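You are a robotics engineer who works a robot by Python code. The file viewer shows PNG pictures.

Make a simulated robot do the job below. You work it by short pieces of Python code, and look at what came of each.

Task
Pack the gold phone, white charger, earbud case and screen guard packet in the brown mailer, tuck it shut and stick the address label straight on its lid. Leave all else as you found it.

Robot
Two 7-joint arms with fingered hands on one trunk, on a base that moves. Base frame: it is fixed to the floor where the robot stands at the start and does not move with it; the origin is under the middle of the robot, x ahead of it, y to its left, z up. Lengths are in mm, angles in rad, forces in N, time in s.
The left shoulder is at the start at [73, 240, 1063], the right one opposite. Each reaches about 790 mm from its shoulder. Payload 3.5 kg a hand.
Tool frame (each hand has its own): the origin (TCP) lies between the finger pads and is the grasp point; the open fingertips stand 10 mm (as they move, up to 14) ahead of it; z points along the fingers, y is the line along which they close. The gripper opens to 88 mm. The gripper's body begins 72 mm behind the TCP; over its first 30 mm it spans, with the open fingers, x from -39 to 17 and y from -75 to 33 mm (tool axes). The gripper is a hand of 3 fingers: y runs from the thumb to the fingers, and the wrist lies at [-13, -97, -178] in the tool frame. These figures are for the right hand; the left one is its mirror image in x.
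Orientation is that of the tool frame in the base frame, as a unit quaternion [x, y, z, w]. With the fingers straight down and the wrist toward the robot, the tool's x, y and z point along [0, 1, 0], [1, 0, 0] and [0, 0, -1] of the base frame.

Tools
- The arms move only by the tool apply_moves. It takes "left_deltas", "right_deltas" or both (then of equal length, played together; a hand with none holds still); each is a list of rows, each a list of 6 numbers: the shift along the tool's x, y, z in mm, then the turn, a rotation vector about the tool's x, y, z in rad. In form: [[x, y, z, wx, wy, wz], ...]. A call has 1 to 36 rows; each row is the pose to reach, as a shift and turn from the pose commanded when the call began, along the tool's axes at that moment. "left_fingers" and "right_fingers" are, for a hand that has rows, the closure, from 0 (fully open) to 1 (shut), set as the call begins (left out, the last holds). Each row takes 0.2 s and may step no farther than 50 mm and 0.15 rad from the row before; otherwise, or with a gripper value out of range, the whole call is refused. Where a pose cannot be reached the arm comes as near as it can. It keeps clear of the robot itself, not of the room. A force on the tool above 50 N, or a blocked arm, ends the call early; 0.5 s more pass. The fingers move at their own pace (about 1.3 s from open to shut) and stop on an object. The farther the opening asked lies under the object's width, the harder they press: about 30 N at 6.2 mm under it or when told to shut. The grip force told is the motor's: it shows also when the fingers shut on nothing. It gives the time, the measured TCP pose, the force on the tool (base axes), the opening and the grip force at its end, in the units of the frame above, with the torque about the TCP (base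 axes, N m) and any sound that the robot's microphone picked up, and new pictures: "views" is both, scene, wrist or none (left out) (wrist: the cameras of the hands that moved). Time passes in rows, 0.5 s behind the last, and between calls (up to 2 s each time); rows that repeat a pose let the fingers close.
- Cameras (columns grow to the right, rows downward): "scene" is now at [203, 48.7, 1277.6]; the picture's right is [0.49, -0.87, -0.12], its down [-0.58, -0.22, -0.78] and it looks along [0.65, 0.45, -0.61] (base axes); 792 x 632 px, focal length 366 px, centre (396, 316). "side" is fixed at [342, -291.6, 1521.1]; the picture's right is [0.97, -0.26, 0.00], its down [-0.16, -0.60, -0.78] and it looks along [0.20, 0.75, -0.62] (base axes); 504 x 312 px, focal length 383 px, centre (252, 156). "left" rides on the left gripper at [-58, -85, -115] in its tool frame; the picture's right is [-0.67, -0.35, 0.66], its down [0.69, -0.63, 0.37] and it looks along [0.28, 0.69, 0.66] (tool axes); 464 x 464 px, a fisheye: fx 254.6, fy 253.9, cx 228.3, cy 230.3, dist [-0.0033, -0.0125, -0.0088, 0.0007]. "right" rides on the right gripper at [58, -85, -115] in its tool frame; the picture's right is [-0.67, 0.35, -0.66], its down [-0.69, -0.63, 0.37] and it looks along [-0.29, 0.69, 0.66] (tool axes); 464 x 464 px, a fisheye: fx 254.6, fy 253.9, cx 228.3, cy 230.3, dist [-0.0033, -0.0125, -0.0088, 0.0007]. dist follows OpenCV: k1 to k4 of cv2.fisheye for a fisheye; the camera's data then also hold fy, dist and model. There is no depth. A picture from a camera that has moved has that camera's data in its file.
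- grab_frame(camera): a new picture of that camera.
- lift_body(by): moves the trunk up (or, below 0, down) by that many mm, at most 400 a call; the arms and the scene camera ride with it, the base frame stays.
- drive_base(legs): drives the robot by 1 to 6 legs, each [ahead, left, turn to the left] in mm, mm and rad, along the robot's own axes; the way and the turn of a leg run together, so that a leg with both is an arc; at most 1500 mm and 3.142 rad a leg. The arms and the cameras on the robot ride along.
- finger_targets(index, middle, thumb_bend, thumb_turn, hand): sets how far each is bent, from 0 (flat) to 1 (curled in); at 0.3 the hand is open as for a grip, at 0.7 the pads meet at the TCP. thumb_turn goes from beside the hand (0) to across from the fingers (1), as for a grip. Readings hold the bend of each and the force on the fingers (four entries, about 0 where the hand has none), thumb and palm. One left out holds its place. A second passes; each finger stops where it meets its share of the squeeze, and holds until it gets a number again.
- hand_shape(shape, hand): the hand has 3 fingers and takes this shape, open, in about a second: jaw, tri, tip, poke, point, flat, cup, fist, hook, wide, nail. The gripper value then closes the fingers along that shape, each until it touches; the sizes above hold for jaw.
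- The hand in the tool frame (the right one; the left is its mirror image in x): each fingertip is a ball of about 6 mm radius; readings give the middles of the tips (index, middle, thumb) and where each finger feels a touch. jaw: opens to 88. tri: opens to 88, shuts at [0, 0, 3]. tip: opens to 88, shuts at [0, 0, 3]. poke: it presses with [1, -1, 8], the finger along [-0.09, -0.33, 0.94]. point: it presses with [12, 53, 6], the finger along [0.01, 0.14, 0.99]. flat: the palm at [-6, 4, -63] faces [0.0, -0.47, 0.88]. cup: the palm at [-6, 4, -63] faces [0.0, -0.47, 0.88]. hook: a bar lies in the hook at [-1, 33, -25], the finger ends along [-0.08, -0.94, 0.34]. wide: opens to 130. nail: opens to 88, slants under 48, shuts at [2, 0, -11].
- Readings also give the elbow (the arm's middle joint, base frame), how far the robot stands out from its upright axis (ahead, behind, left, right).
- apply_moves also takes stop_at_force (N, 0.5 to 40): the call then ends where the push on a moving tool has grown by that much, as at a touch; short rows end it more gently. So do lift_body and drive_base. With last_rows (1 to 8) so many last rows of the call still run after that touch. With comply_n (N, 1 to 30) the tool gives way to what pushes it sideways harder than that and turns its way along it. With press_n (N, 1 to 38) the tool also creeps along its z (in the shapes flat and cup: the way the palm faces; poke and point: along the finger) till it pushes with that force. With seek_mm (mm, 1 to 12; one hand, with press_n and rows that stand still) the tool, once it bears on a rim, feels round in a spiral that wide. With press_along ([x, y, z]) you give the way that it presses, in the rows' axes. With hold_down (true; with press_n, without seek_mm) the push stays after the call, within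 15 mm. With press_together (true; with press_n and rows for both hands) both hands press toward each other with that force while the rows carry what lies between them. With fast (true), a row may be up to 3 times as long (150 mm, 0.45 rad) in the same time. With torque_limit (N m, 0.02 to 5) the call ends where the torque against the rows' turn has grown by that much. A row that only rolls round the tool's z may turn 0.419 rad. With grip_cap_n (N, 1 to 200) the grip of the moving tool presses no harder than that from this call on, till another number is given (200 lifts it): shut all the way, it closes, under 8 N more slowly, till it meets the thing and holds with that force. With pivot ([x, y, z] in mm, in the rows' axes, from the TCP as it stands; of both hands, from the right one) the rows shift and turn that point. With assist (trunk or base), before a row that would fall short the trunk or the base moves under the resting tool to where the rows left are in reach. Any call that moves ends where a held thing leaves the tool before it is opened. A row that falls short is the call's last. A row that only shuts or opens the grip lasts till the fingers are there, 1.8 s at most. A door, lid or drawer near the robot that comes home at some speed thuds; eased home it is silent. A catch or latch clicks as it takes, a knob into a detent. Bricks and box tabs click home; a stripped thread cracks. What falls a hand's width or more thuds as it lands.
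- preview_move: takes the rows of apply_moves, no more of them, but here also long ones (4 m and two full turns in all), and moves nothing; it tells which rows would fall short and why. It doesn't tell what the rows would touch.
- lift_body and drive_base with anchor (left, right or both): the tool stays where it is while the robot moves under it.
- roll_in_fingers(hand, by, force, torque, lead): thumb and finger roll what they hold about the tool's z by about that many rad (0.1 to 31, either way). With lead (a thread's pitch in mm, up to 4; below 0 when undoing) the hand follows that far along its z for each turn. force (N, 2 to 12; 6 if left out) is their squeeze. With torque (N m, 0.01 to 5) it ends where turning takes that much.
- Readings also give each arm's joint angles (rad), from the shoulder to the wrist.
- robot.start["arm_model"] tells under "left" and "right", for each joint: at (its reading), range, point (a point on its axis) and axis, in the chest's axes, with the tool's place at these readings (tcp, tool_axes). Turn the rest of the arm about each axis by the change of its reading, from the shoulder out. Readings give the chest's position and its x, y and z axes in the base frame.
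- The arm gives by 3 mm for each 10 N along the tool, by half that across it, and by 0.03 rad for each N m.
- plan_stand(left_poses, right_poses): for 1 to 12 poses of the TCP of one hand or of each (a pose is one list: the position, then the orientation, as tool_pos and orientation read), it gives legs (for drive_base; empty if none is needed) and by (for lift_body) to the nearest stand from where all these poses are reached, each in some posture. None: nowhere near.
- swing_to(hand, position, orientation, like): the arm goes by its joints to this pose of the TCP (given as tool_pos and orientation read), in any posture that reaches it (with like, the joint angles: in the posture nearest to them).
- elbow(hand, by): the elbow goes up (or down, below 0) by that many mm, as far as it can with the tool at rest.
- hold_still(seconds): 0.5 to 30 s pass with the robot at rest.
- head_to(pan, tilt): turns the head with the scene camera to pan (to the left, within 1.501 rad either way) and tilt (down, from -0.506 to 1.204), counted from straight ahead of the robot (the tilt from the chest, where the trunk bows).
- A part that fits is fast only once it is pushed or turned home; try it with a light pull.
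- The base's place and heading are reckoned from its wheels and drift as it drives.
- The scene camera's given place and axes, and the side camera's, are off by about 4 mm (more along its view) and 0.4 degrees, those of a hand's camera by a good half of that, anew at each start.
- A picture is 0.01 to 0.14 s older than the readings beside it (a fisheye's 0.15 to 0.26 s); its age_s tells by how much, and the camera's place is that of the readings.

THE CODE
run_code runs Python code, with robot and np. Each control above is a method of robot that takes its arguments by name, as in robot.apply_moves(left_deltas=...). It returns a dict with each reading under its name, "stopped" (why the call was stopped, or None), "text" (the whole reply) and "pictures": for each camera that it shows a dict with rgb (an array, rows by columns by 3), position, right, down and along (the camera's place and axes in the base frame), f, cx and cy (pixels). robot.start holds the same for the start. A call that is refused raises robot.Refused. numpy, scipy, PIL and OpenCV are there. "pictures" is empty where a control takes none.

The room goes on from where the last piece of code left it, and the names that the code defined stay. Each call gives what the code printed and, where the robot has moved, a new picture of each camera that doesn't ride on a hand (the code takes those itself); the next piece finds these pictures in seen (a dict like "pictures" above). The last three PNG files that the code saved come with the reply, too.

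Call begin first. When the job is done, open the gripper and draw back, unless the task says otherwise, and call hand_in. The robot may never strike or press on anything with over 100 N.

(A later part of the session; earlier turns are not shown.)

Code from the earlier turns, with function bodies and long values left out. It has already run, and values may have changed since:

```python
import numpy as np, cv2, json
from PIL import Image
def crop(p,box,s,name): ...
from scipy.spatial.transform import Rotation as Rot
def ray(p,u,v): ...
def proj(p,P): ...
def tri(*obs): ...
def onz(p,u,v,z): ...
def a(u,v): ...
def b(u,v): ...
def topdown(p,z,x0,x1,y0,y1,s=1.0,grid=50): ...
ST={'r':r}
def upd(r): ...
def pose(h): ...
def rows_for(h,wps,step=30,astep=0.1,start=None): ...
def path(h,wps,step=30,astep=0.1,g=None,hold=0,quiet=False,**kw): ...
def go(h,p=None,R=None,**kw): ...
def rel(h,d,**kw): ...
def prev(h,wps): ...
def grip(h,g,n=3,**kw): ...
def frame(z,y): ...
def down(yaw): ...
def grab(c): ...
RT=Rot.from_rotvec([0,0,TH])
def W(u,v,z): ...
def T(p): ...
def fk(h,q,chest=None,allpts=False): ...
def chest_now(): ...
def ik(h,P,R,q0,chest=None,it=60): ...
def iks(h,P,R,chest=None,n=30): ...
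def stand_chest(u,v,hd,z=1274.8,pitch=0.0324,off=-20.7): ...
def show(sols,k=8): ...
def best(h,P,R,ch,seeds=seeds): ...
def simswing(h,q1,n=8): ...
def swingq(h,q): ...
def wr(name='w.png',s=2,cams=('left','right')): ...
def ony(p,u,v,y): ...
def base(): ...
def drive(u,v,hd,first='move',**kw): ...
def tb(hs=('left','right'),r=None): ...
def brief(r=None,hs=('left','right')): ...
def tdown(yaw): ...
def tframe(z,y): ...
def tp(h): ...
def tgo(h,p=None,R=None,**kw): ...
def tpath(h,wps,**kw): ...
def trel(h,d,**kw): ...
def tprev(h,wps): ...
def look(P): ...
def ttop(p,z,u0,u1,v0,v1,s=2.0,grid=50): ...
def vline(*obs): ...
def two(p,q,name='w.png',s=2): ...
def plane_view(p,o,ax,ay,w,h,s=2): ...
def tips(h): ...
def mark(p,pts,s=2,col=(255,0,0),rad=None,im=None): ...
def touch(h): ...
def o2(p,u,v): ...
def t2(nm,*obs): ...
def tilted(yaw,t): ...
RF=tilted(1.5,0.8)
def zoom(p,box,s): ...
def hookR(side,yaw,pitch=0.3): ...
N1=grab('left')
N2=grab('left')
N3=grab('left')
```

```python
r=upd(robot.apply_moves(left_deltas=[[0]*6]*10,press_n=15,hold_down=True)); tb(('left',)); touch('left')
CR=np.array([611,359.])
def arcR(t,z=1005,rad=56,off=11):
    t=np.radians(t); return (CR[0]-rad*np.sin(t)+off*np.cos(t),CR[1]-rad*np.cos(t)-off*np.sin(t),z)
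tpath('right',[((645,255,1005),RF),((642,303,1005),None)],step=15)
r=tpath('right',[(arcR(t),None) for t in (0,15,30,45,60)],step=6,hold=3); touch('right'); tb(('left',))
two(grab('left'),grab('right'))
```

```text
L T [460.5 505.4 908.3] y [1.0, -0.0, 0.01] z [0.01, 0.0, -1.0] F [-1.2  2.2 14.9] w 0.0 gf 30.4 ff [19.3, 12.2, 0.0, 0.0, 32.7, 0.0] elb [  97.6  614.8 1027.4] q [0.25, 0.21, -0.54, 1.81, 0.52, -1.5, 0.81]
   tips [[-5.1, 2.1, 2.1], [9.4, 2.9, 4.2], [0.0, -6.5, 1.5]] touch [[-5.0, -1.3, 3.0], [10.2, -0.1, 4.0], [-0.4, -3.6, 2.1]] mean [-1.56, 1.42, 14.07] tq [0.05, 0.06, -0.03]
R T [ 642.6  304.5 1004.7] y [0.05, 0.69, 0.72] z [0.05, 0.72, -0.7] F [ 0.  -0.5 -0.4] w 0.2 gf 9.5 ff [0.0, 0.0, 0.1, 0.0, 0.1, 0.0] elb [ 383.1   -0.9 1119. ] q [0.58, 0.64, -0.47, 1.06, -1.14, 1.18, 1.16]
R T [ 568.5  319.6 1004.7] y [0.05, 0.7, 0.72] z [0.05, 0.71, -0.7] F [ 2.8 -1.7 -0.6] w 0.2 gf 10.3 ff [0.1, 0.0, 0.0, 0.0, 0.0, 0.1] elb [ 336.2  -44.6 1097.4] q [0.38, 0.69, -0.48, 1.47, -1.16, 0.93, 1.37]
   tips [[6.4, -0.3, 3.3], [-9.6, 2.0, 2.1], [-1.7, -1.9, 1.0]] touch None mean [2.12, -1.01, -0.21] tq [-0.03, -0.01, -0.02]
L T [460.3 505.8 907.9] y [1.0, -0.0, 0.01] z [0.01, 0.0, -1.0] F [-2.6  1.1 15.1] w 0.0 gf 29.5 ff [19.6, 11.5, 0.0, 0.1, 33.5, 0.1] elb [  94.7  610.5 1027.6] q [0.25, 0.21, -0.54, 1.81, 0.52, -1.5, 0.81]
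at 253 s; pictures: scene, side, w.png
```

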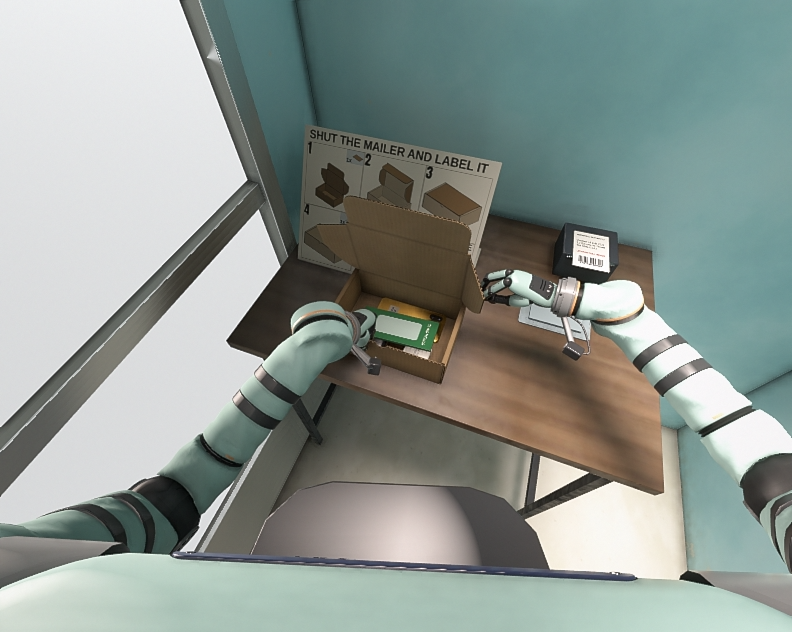

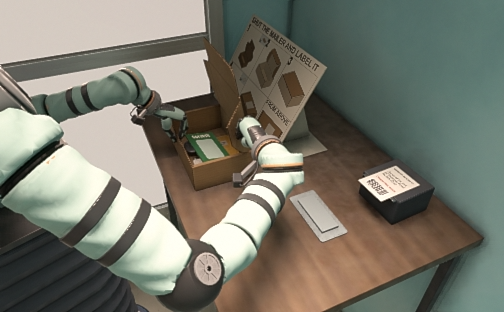

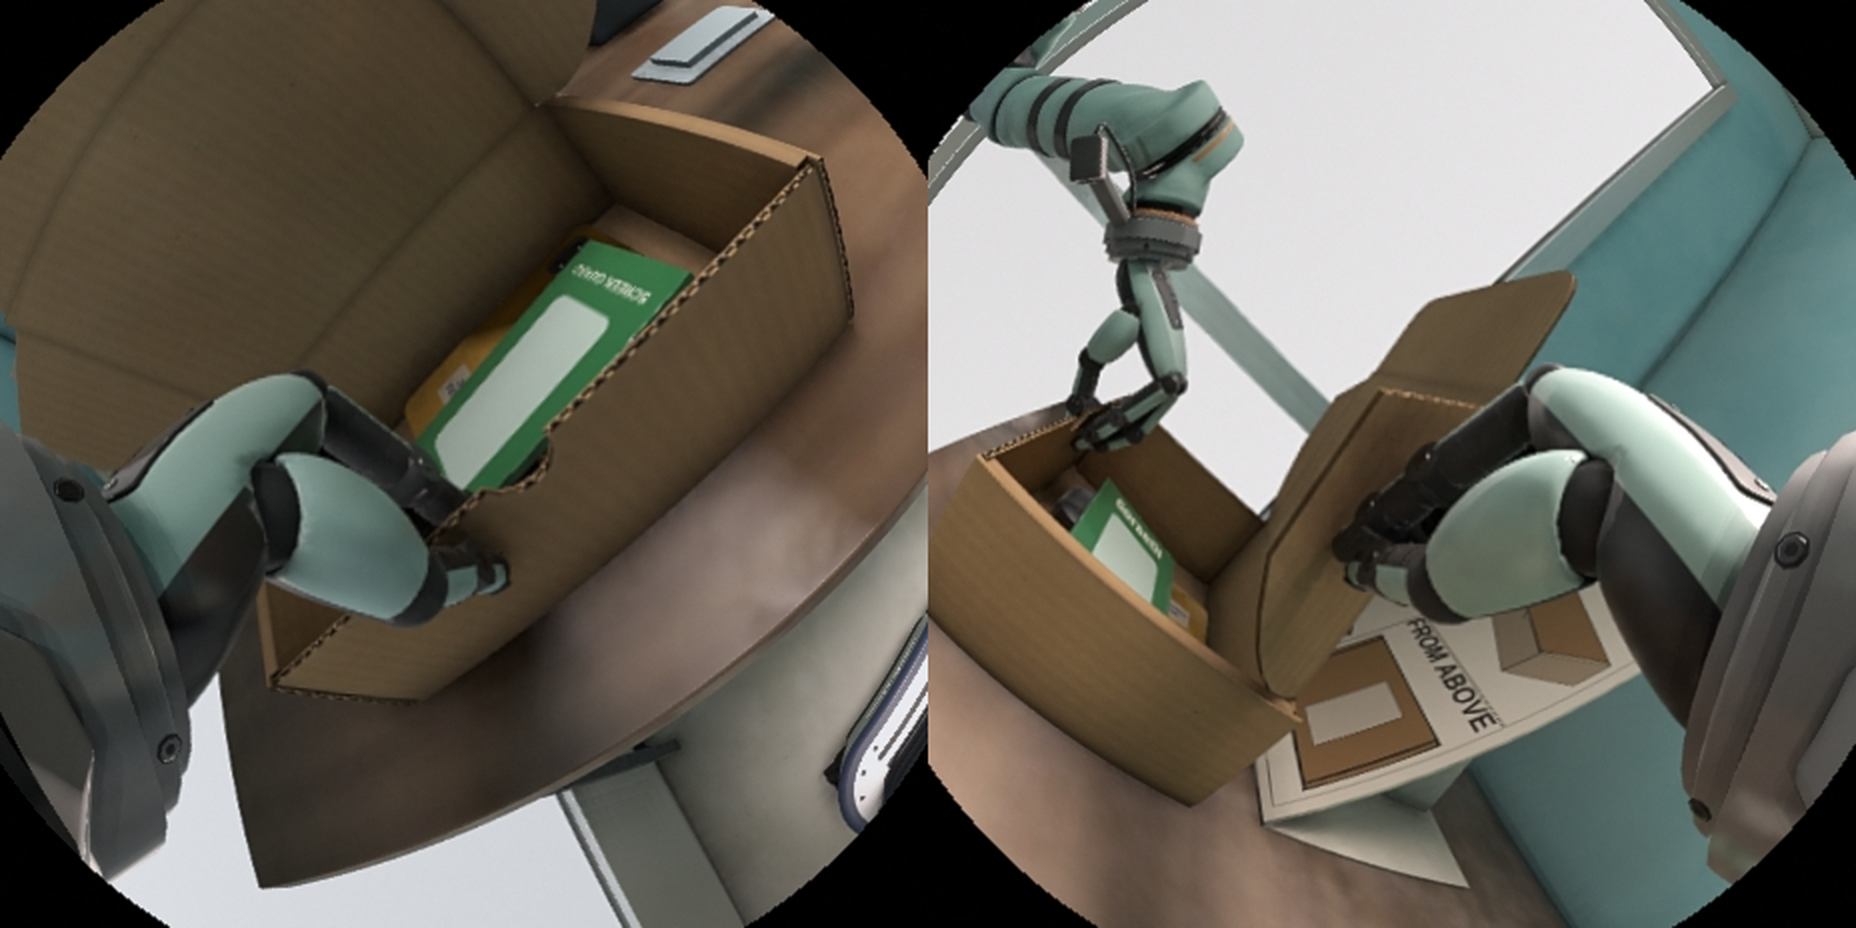

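```python
r=tpath('right',[(arcR(t,rad=58),None) for t in (75,90,105,120)],step=6,hold=3); touch('right')
Pd=grab('right')
r=tpath('right',[(arcR(135,rad=58),tilted(1.45,0.9)),(arcR(148,rad=58),tilted(1.35,0.9))],step=5,astep=0.04,hold=3); touch('right')
two(Pd,grab('right'))
```

```text
R T [ 553.9  379.8 1004.7] y [0.05, 0.7, 0.72] z [0.05, 0.72, -0.7] F [-0.1 -1.5  0.6] w 0.2 gf 10.1 ff [0.0, 1.9, 0.1, 0.0, 0.0, 0.1] elb [ 343.5  -10.6 1087.1] q [0.43, 0.59, -0.55, 1.48, -1.24, 0.8, 1.49]
   tips [[5.9, 0.8, 3.1], [-9.0, 1.1, 2.0], [-0.9, -2.1, 1.4]] touch [None, [-12.0, 17.5, -1.3], None] mean [-0.19, -1.86, 0.01] tq [0.03, 0.03, -0.04]
R T [ 571.3  401.3 1005.9] y [0.14, 0.61, 0.78] z [0.17, 0.76, -0.62] F [-0.6 -1.3 -0.3] w 0.2 gf 10.0 ff [0.1, 0.0, 0.1, 0.0, 0.1, 0.0] elb [ 325.2   16.5 1062.1] q [0.38, 0.47, -0.48, 1.46, -1.21, 0.66, 1.44]
   tips [[5.9, 0.8, 3.1], [-9.0, 1.1, 2.0], [-0.9, -2.1, 1.4]] touch None mean [-0.73, -1.72, 0.14] tq [-0.01, 0.0, -0.05]
at 258 s; pictures: scene, side, w.png
```

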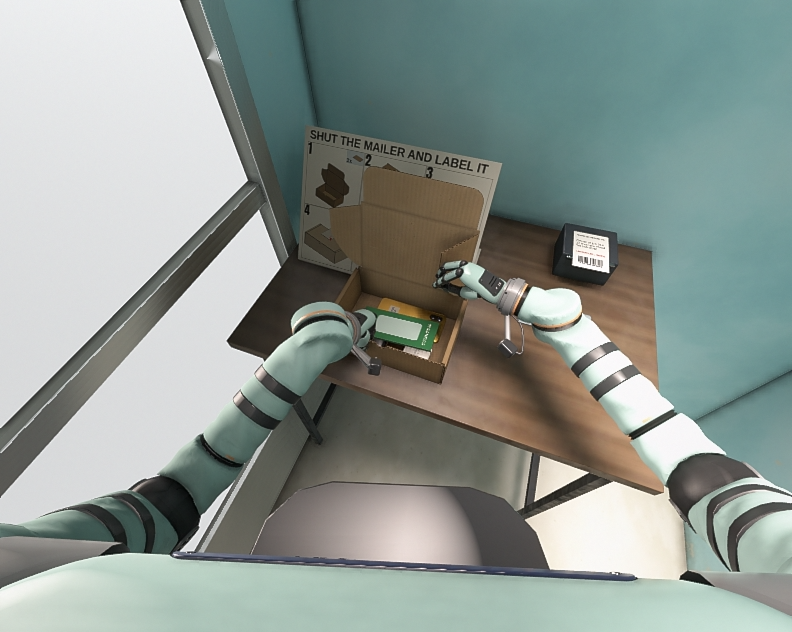

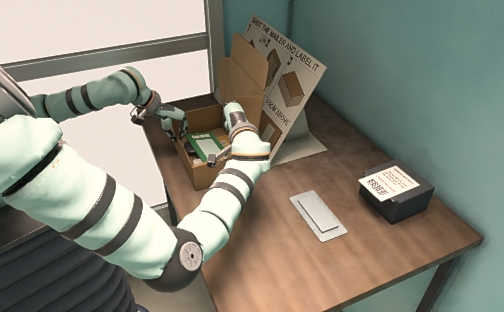

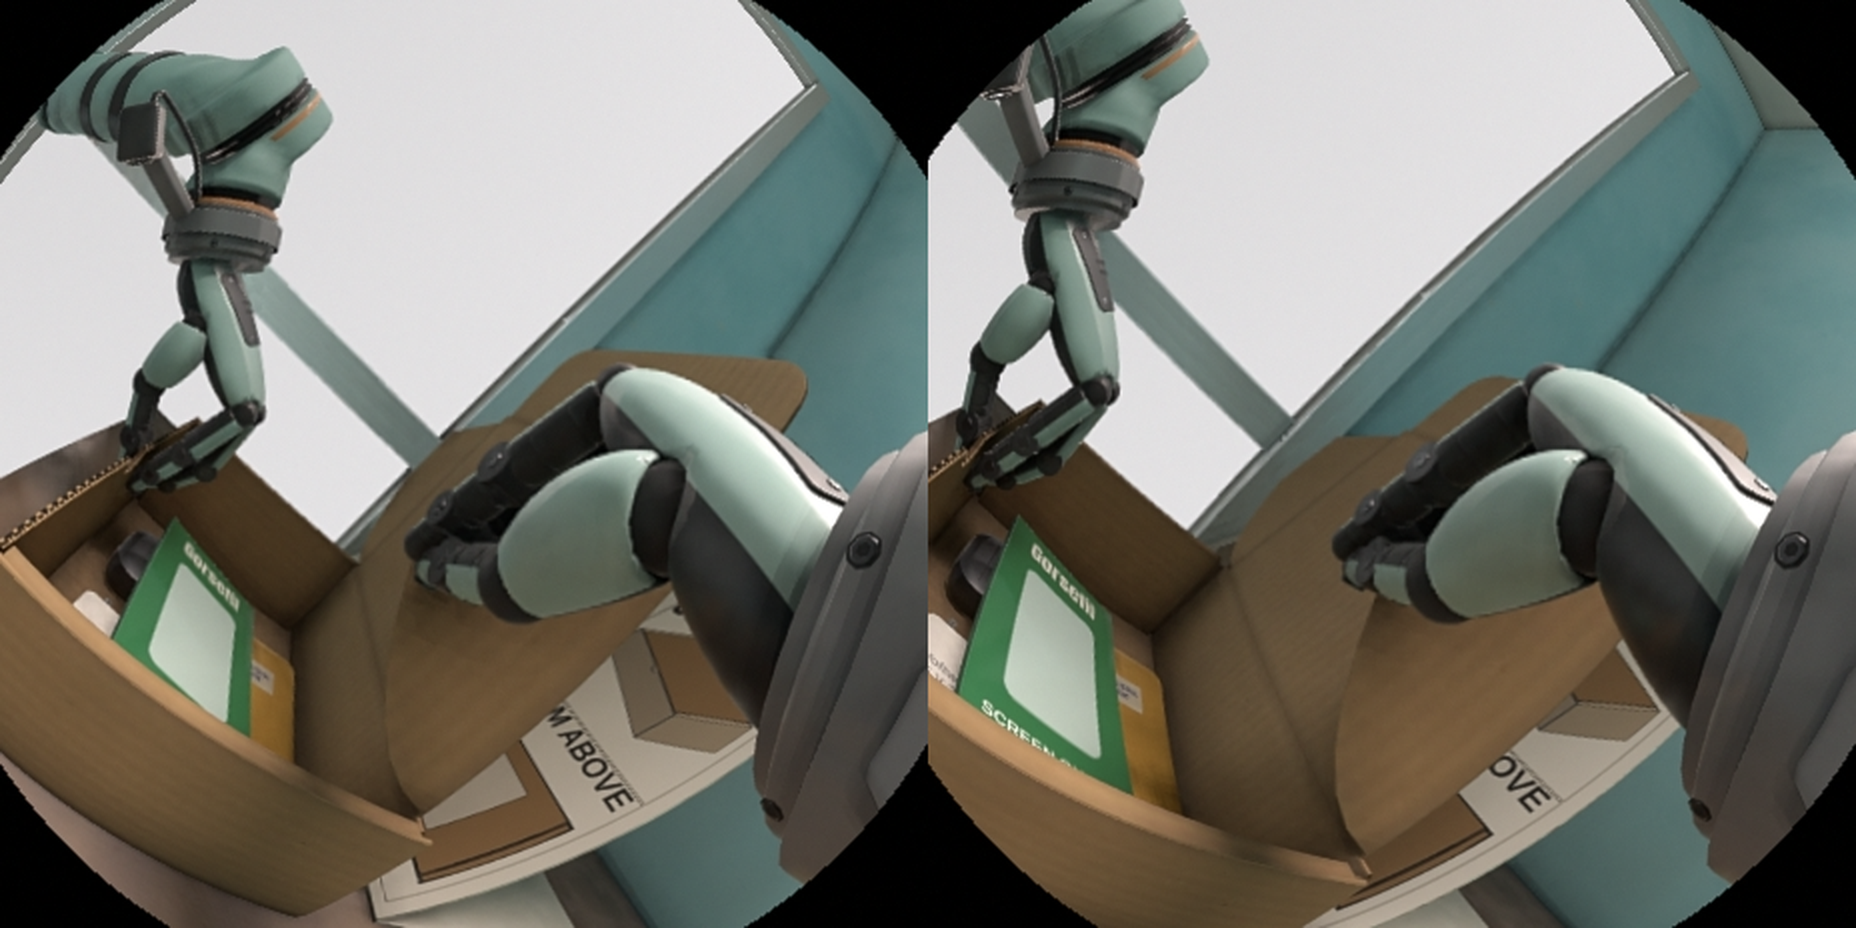

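```python
Q1=seen['scene']
r=tpath('right',[((545,370,1005),RF),((535,300,1010),None),((520,250,1030),None)],step=10,hold=3); touch('right')
Q2=grab('scene'); two(grab('left'),grab('right'))
Image.fromarray(np.hstack([zoom(A,(300,150,520,390),4) for A in (Q1,Q2)])).save('a.png')
Image.fromarray(zoom(grab('side'),(150,20,300,200),5)).save('b.png')
```

```text
R T [ 519.3  250.7 1028.7] y [0.05, 0.7, 0.72] z [0.05, 0.72, -0.7] F [ 0.4 -0.9 -0.2] w 0.2 gf 9.3 ff [0.0, 0.0, 0.1, 0.1, 0.0, 0.0] elb [ 283.4 -112.  1115.2] q [0.14, 0.87, -0.34, 1.74, -1.11, 0.94, 1.4]
   tips [[5.9, 0.8, 3.1], [-9.5, 0.8, 2.4], [-0.9, -2.1, 1.4]] touch None mean [0.27, -0.08, 0.25] tq [0.02, 0.02, -0.03]
at 263 s; pictures: scene, side, w.png, a.png, b.png
```

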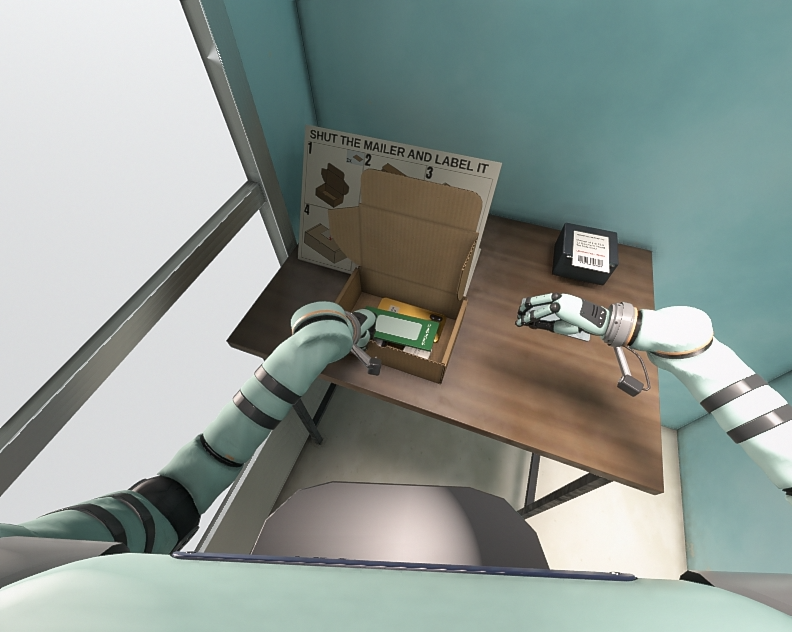

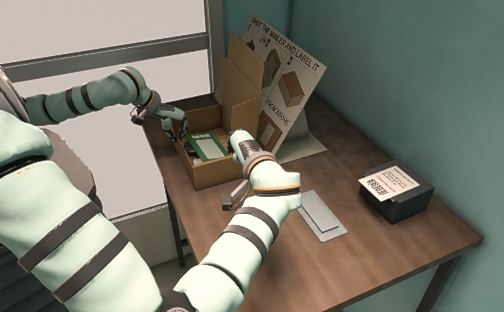

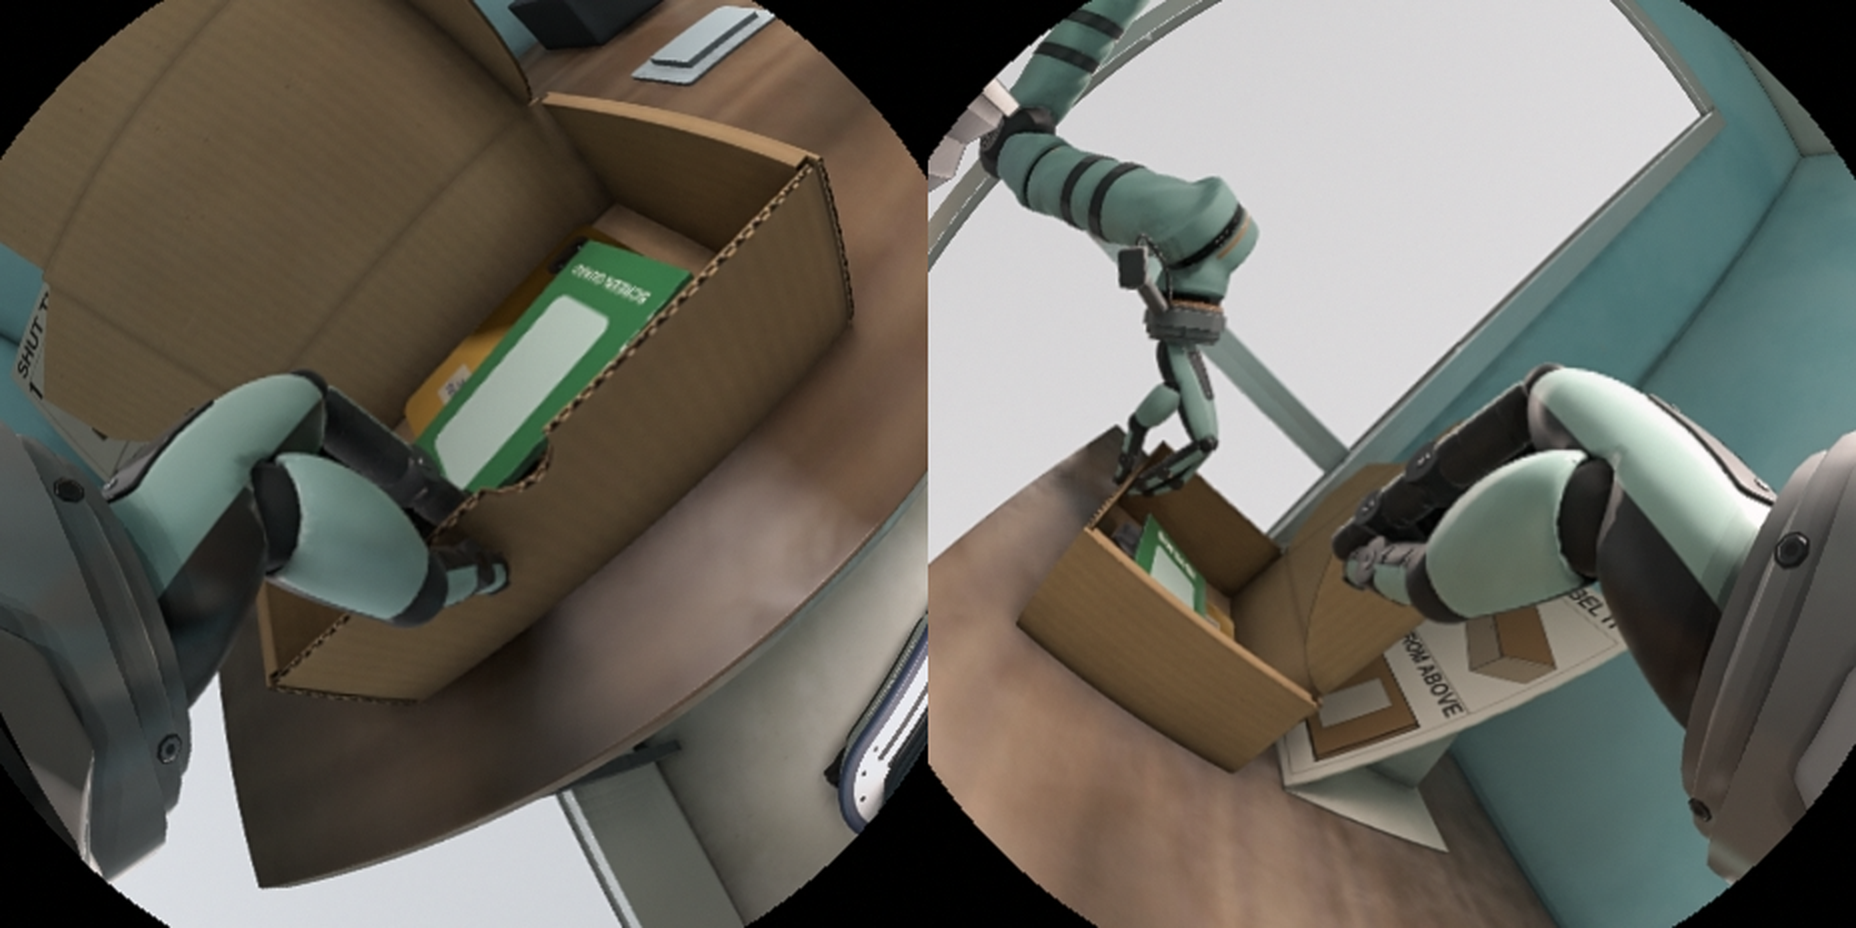

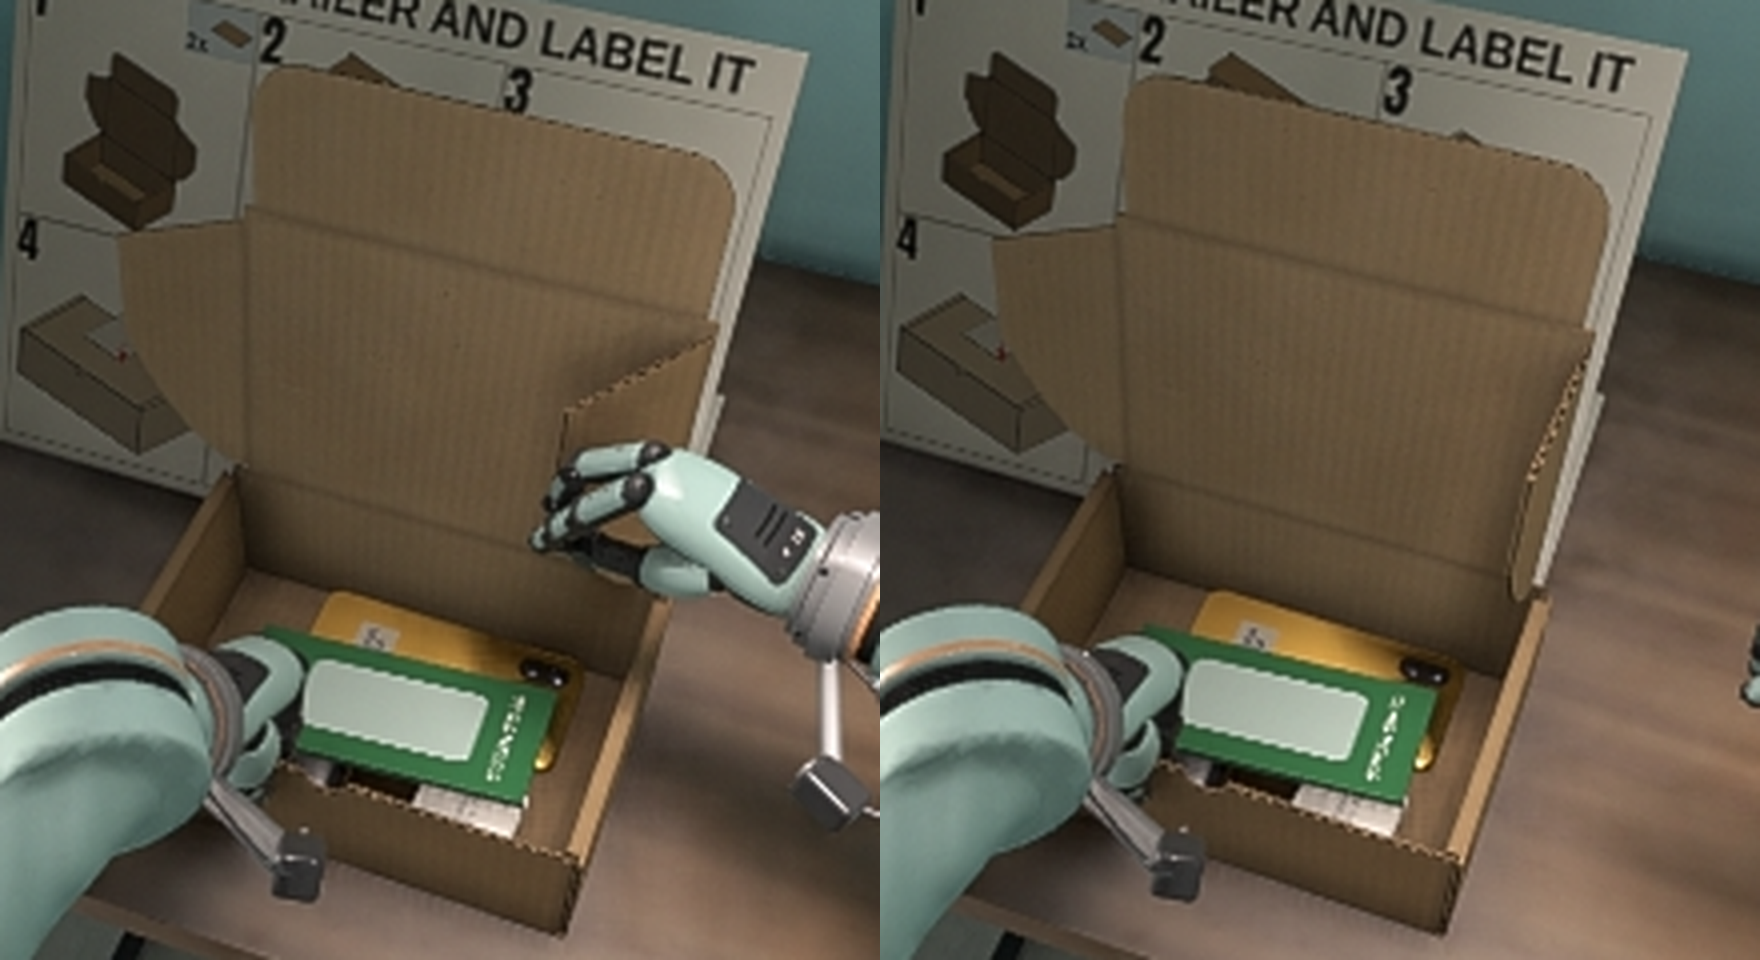

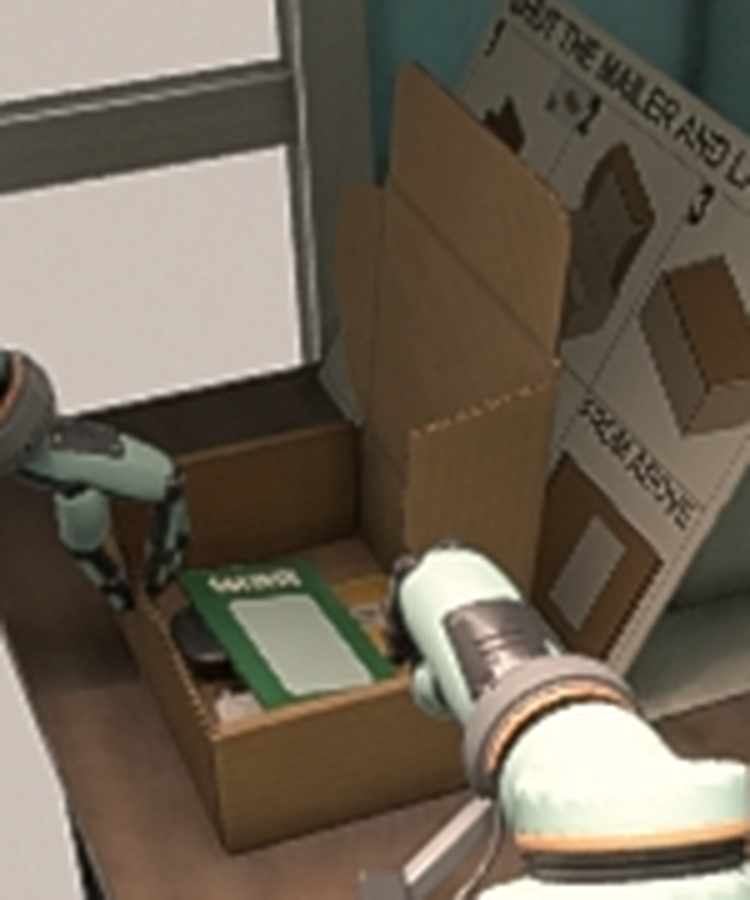

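```python
from scipy.optimize import least_squares
BX=dict(u=612.,v=473.5,yaw=-0.027,a=100.,L=3.,R=95.,K=0.,z=932.)
def boxpts(b):
    Rz=Rot.from_rotvec([0,0,b['yaw']]); O=np.array([b['u'],b['v'],b['z']])
    a=np.radians(b['a']); s=np.array([-np.cos(a),0,np.sin(a)]); n=np.array([-np.sin(a),0,-np.cos(a)]); e=np.array([0,1.,0])
    P={}
    for nm,sg in (('L',1),('R',-1)):
        P['F'+nm]=np.array([-156.5,sg*122.5,0]);P['F'+nm+'b']=np.array([-156.5,sg*122.5,-80]);P['B'+nm]=np.array([0,sg*122.5,0]);P['B'+nm+'b']=np.array([0,sg*122.5,-80])
        P['h'+nm]=sg*112*e; P['c'+nm]=sg*112*e+153*s
        t=np.radians(b[nm]); d=sg*e*np.cos(t)+n*np.sin(t)
        for i,(w,ss) in enumerate([(0,2),(20,10),(45,32),(68,68),(68,121),(0,145)]): P['d%s%d'%(nm,i)]=sg*112*e+w*d+ss*s
        t=np.radians(b['K']); d=s*np.cos(t)+n*np.sin(t)
        P['k%s0'%nm]=sg*107.5*e+153*s; P['k%s1'%nm]=sg*107.5*e+153*s+53*d; P['k%s2'%nm]=sg*102*e+153*s+66*d; P['k%s3'%nm]=sg*89*e+153*s+71*d
    return {k:O+Rz.apply(v) for k,v in P.items()}
LINES=[['FL','FR','BR','BL','FL','FLb','FRb','FR'],['FRb','BRb','BR'],['hL','cL','cR','hR'],['dL%d'%i for i in range(6)],['dR%d'%i for i in range(6)],['kL0','kL1','kL2','kL3','kR3','kR2','kR1','kR0']]
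def overlay(p,b=None,box=None,s=2,off=(0,0,0)):
    P=boxpts(b or BX); box=box or (0,0,p['rgb'].shape[1],p['rgb'].shape[0]); im=zoom(p,box,s).copy()
    for L in LINES:
        pts=np.vstack([np.linspace(P[a],P[c],12) for a,c in zip(L[:-1],L[1:])])+off
        uv=(proj(p,RT.apply(pts))+0.5-np.array(box[:2]))*s
        cv2.polylines(im,[np.round(uv).astype(np.int32)],False,(0,255,255),1,cv2.LINE_AA)
    return im
def fit(obs,keys,b=None,off=True):
    b=dict(b or BX); cams=[]
    for o in obs:
        if not any(o[0] is c for c in cams): cams.append(o[0])
    def f(x):
        bb=dict(b); bb.update(zip(keys,x)); P=boxpts(bb); res=[]
        for p,nm,u,v in obs:
            i=[j for j,c in enumerate(cams) if c is p][0]; d=x[len(keys)+3*i:len(keys)+3*i+3]
            res+=list(proj(p,W(*(P[nm]+d)))-np.array([u,v]))
        for i,c in enumerate(cams): res+=list(x[len(keys)+3*i:len(keys)+3*i+3]/(1.5 if c.get('model') else 8))
        return np.array(res)
    s=least_squares(f,np.r_[[b[k] for k in keys],np.zeros(3*len(cams))]); b.update({k:round(float(v),3) for k,v in zip(keys,s.x)})
    print({k:b[k] for k in keys},'rms',np.sqrt(np.mean(s.fun**2)).round(2),'offs',s.x[len(keys):]); return b
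D=seen['side']
def sc(u,v): return (300+(u%880)/4-.5,150+v/4-.5)
def sd_(u,v): return (150+u/5-.5,20+v/5-.5)
obs=[(Q2,'cR',*sc(1595,332)),(Q2,'cL',*sc(1118,213)),(Q2,'dR4',*sc(1529,482)),(Q2,'dL4',*sc(992,236)),(Q2,'FR',*sc(1465,858)),(Q2,'FRb',*sc(1449,934)),(Q2,'BR',*sc(1551,596)),
(D,'cR',*sd_(556,357)),(D,'dR4',*sd_(410,435)),(D,'FR',*sd_(217,741)),(D,'FRb',*sd_(232,852)),(D,'cL',*sd_(385,181))]
BX=fit(obs,['a','L','R'])
Image.fromarray(np.hstack([overlay(grab('left')),overlay(grab('right'))])).save('w.png')
Image.fromarray(overlay(Q2,box=(300,150,520,390),s=4)).save('a.png')
```

```text
{'a': 97.758, 'L': -1.326, 'R': 95.795} rms 0.71 offs [ 4.  -1.9  1.9 -1.3 -6.5  4.1]
at 263 s; pictures: w.png, a.png
```

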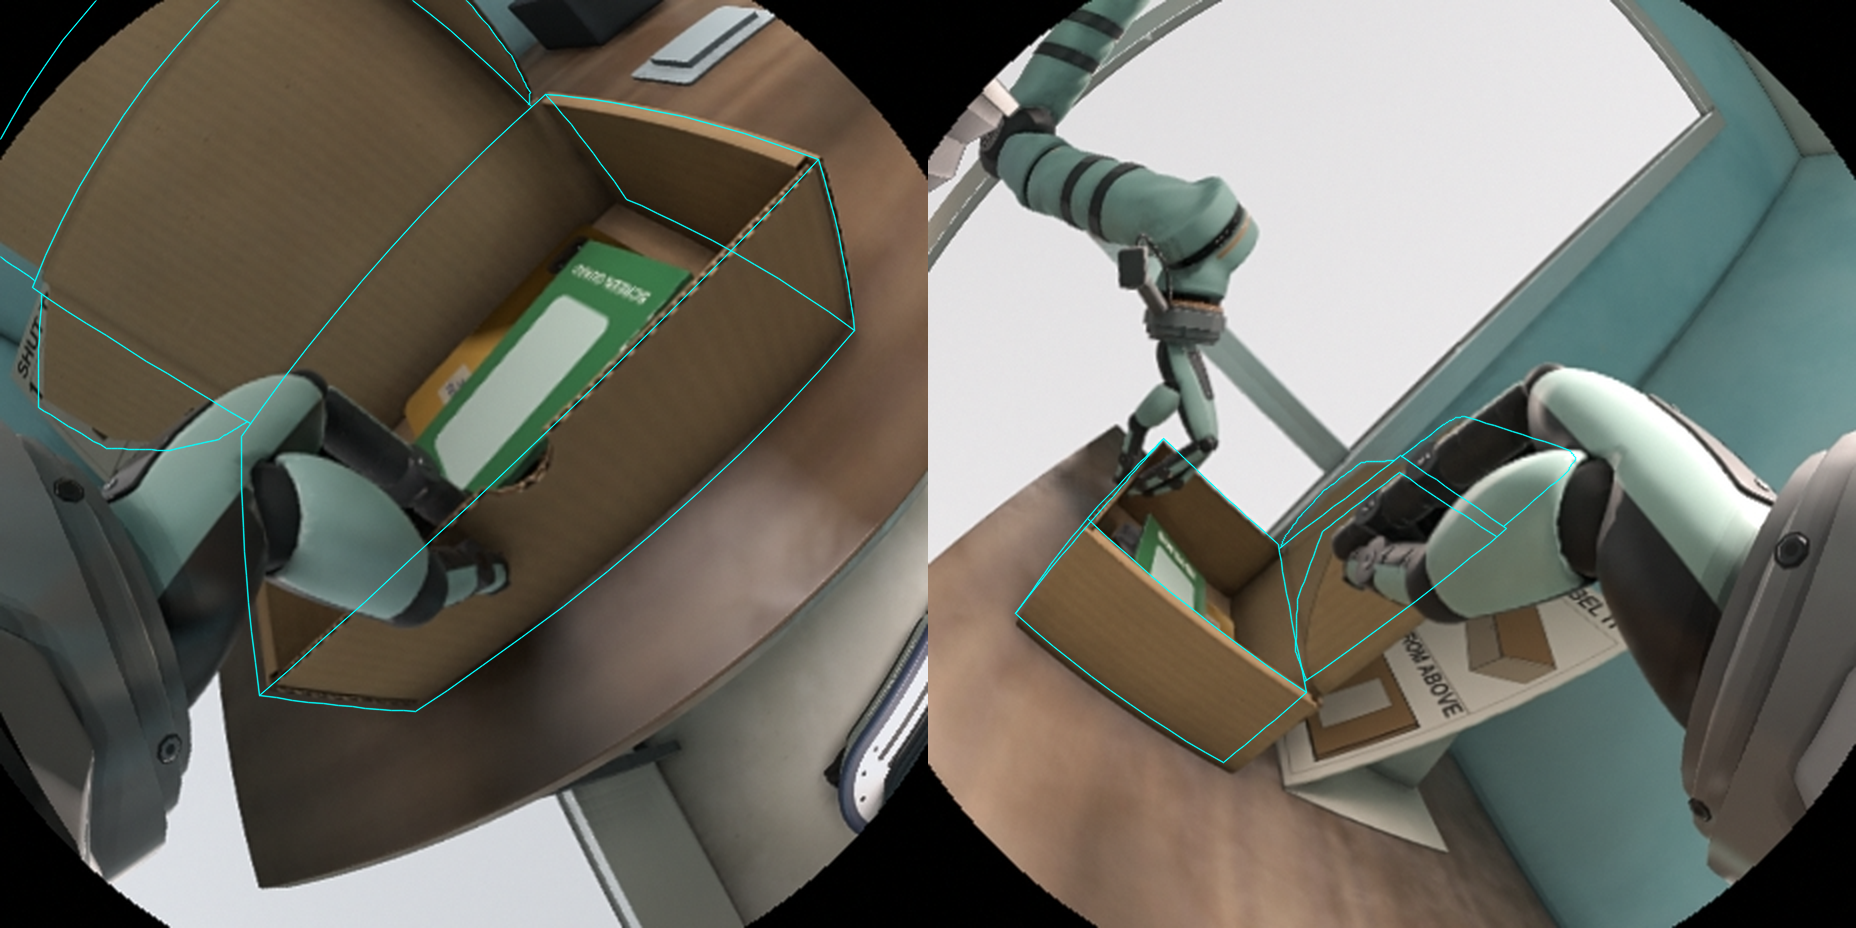

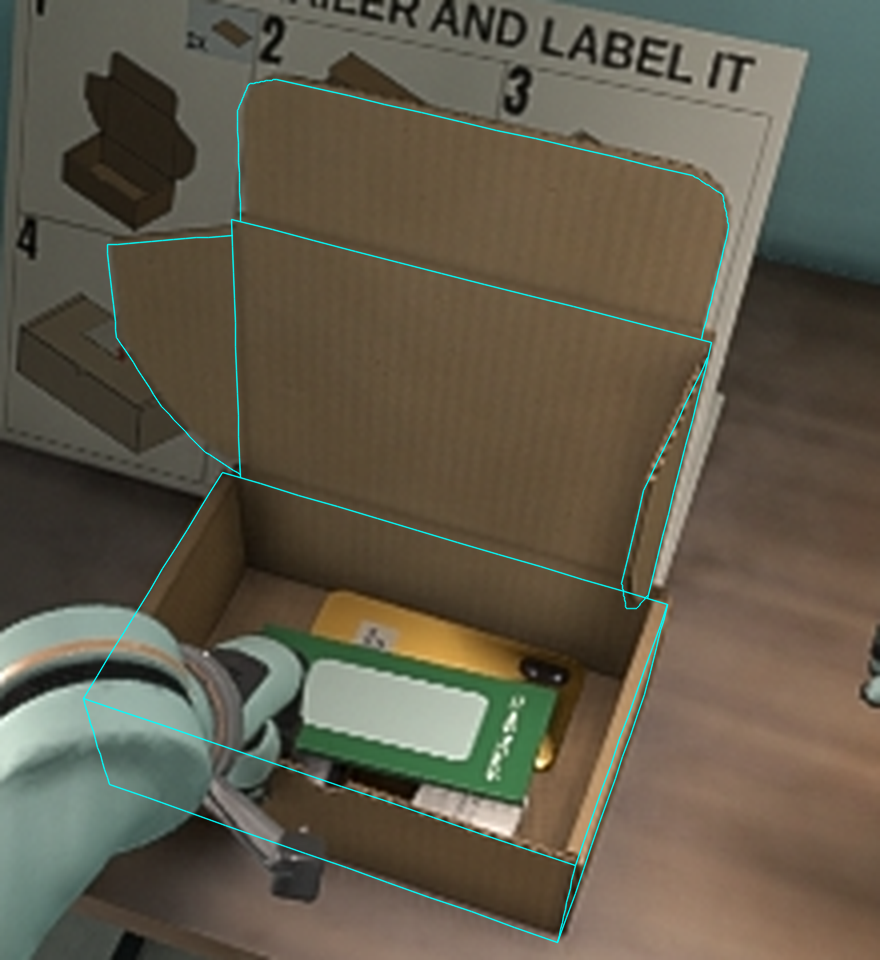

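```python
b=fit([(Q1,'cR',*sc(718,323)),(Q1,'cL',*sc(245,205)),(Q1,'dR4',*sc(565,408)),(Q1,'FR',*sc(585,858)),(Q1,'FRb',*sc(569,934)),(Q1,'BR',*sc(671,596))],['a','R'])
r=trel('left',(0,0,2),step=1)
r=grip('left',0.55,n=4)
r=tpath('left',[((455,510,965),None),((450,620,1000),tilted(-0.2,0.4))],step=20)
r=upd(robot.hand_shape(shape='hook',hand='left')); touch('left'); print(r['left_bend'])
tprev('left',[((500,665,1005),hookR('left',0.6)),((650,670,1005),None),((650,640,1005),None),((570,590,1005),None),((585,535,1005),None)])
RH=tframe([0,0.48,-0.88],[1,-0.027,0])
tprev('right',[((470,330,1000),tframe([0.1,0.55,-0.8],[1,0.6,0])),((457,440,960),RH),((457,440,910),None)])
```

```text
{'a': 100.227, 'R': 140.961} rms 0.55 offs [ 4.3 -1.8  2.4]
L T [460.2 505.7 908.2] y [1.0, -0.0, 0.01] z [0.01, 0.0, -1.0] F [-0.4  0.8 10.4] w 0.0 gf 30.2 ff [20.6, 10.3, 0.0, 0.0, 31.5, 0.0] elb [  93.2  612.7 1026.2] q [0.25, 0.21, -0.54, 1.81, 0.52, -1.5, 0.81]
L T [458.3 505.9 910. ] y [1.0, -0.0, 0.01] z [0.01, 0.0, -1.0] F [-0.9 -0.4  0.9] w 39.5 gf 0.0 ff [0.0, 0.0, 0.0, 0.0, 0.1, 0.0] elb [  93.2  612.7 1026.2] q [0.25, 0.21, -0.54, 1.81, 0.52, -1.51, 0.81]
L T [451.7 619.9 994.6] y [0.9, -0.18, 0.39] z [0.38, -0.08, -0.92] F [-0.5  0.1  0. ] w 39.5 gf 0.0 ff [0.0, 0.0, 0.1, 0.0, 0.0, 0.1] elb [  19.6  722.7 1066.1] q [0.12, 0.64, -0.32, 2.03, 0.83, -0.93, 0.33]
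   tips [[-5.6, 27.4, -13.0], [8.9, 33.2, -6.8], [-41.1, 40.8, -34.9]] touch None mean None tq [0.03, 0.0, 0.0]
[0.58, 0.5, 0.34, 0.14]
every row is in reach
left fingertips at the last pose, as now bent (base frame): [[493.0, 653.0, 1015.0], [496.0, 657.0, 998.0], [489.0, 669.0, 1054.0]]
every row is in reach
right fingertips at the last pose, as now bent (base frame): [[378.0, 515.0, 911.0], [380.0, 502.0, 904.0], [376.0, 508.0, 909.0]]
at 270 s; pictures: scene, side
```

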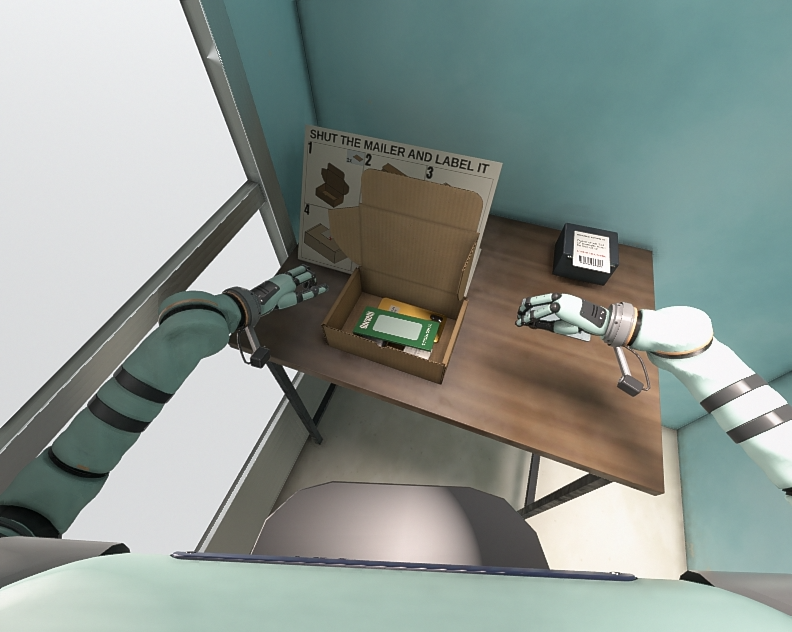

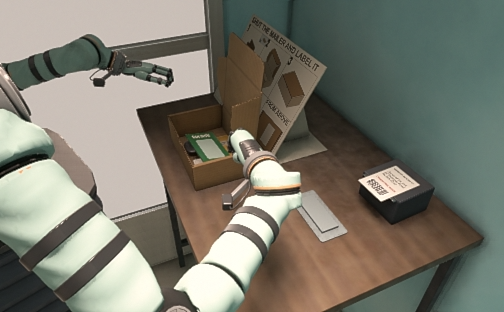

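```python
r=upd(robot.elbow(hand='left',by=-40)); tb(('left',))
r=tpath('right',[((470,330,1000),tframe([0.1,0.55,-0.8],[1,0.6,0])),((457,415,965),RH)],step=20,g=0.6)
r=tgo('right',(457,425,950),RH,hold=1); touch('right')
Image.fromarray(overlay(grab('right'))).save('a.png')
```

```text
L T [452.5 618.9 993.8] y [0.9, -0.19, 0.39] z [0.38, -0.08, -0.92] F [ 0.9 -0.3 -0.1] w 39.8 gf 0.2 ff [0.1, 0.1, 0.0, 0.1, 0.0, 0.0] elb [  25.3  662.2 1029.7] q [0.06, 0.4, -0.14, 2.02, 0.92, -1.11, 0.11]
R T [455.6 414.7 964.4] y [1.0, -0.02, -0.01] z [-0.01, 0.47, -0.88] F [ 0.4 -0.5  0.8] w 34.8 gf 0.0 ff [0.0, 0.1, 0.1, 0.0, 0.0, 0.1] elb [ 402.5   37.9 1124. ] q [0.74, 0.58, -1.25, 2.04, 0.6, -1.64, 2.54]
R T [457.9 427.3 950.1] y [1.0, -0.02, -0.01] z [0.0, 0.48, -0.88] F [-0.5  0.5  0.3] w 34.8 gf 0.0 ff [0.1, 0.0, 0.0, 0.0, 0.1, 0.0] elb [ 396.1   48.8 1120.5] q [0.74, 0.54, -1.27, 1.97, 0.55, -1.6, 2.54]
   tips [[5.0, 23.5, 3.0], [-9.2, 22.6, 3.1], [0.2, -23.6, 3.1]] touch None mean None tq [0.02, 0.0, 0.0]
at 276 s; pictures: scene, side, a.png
```

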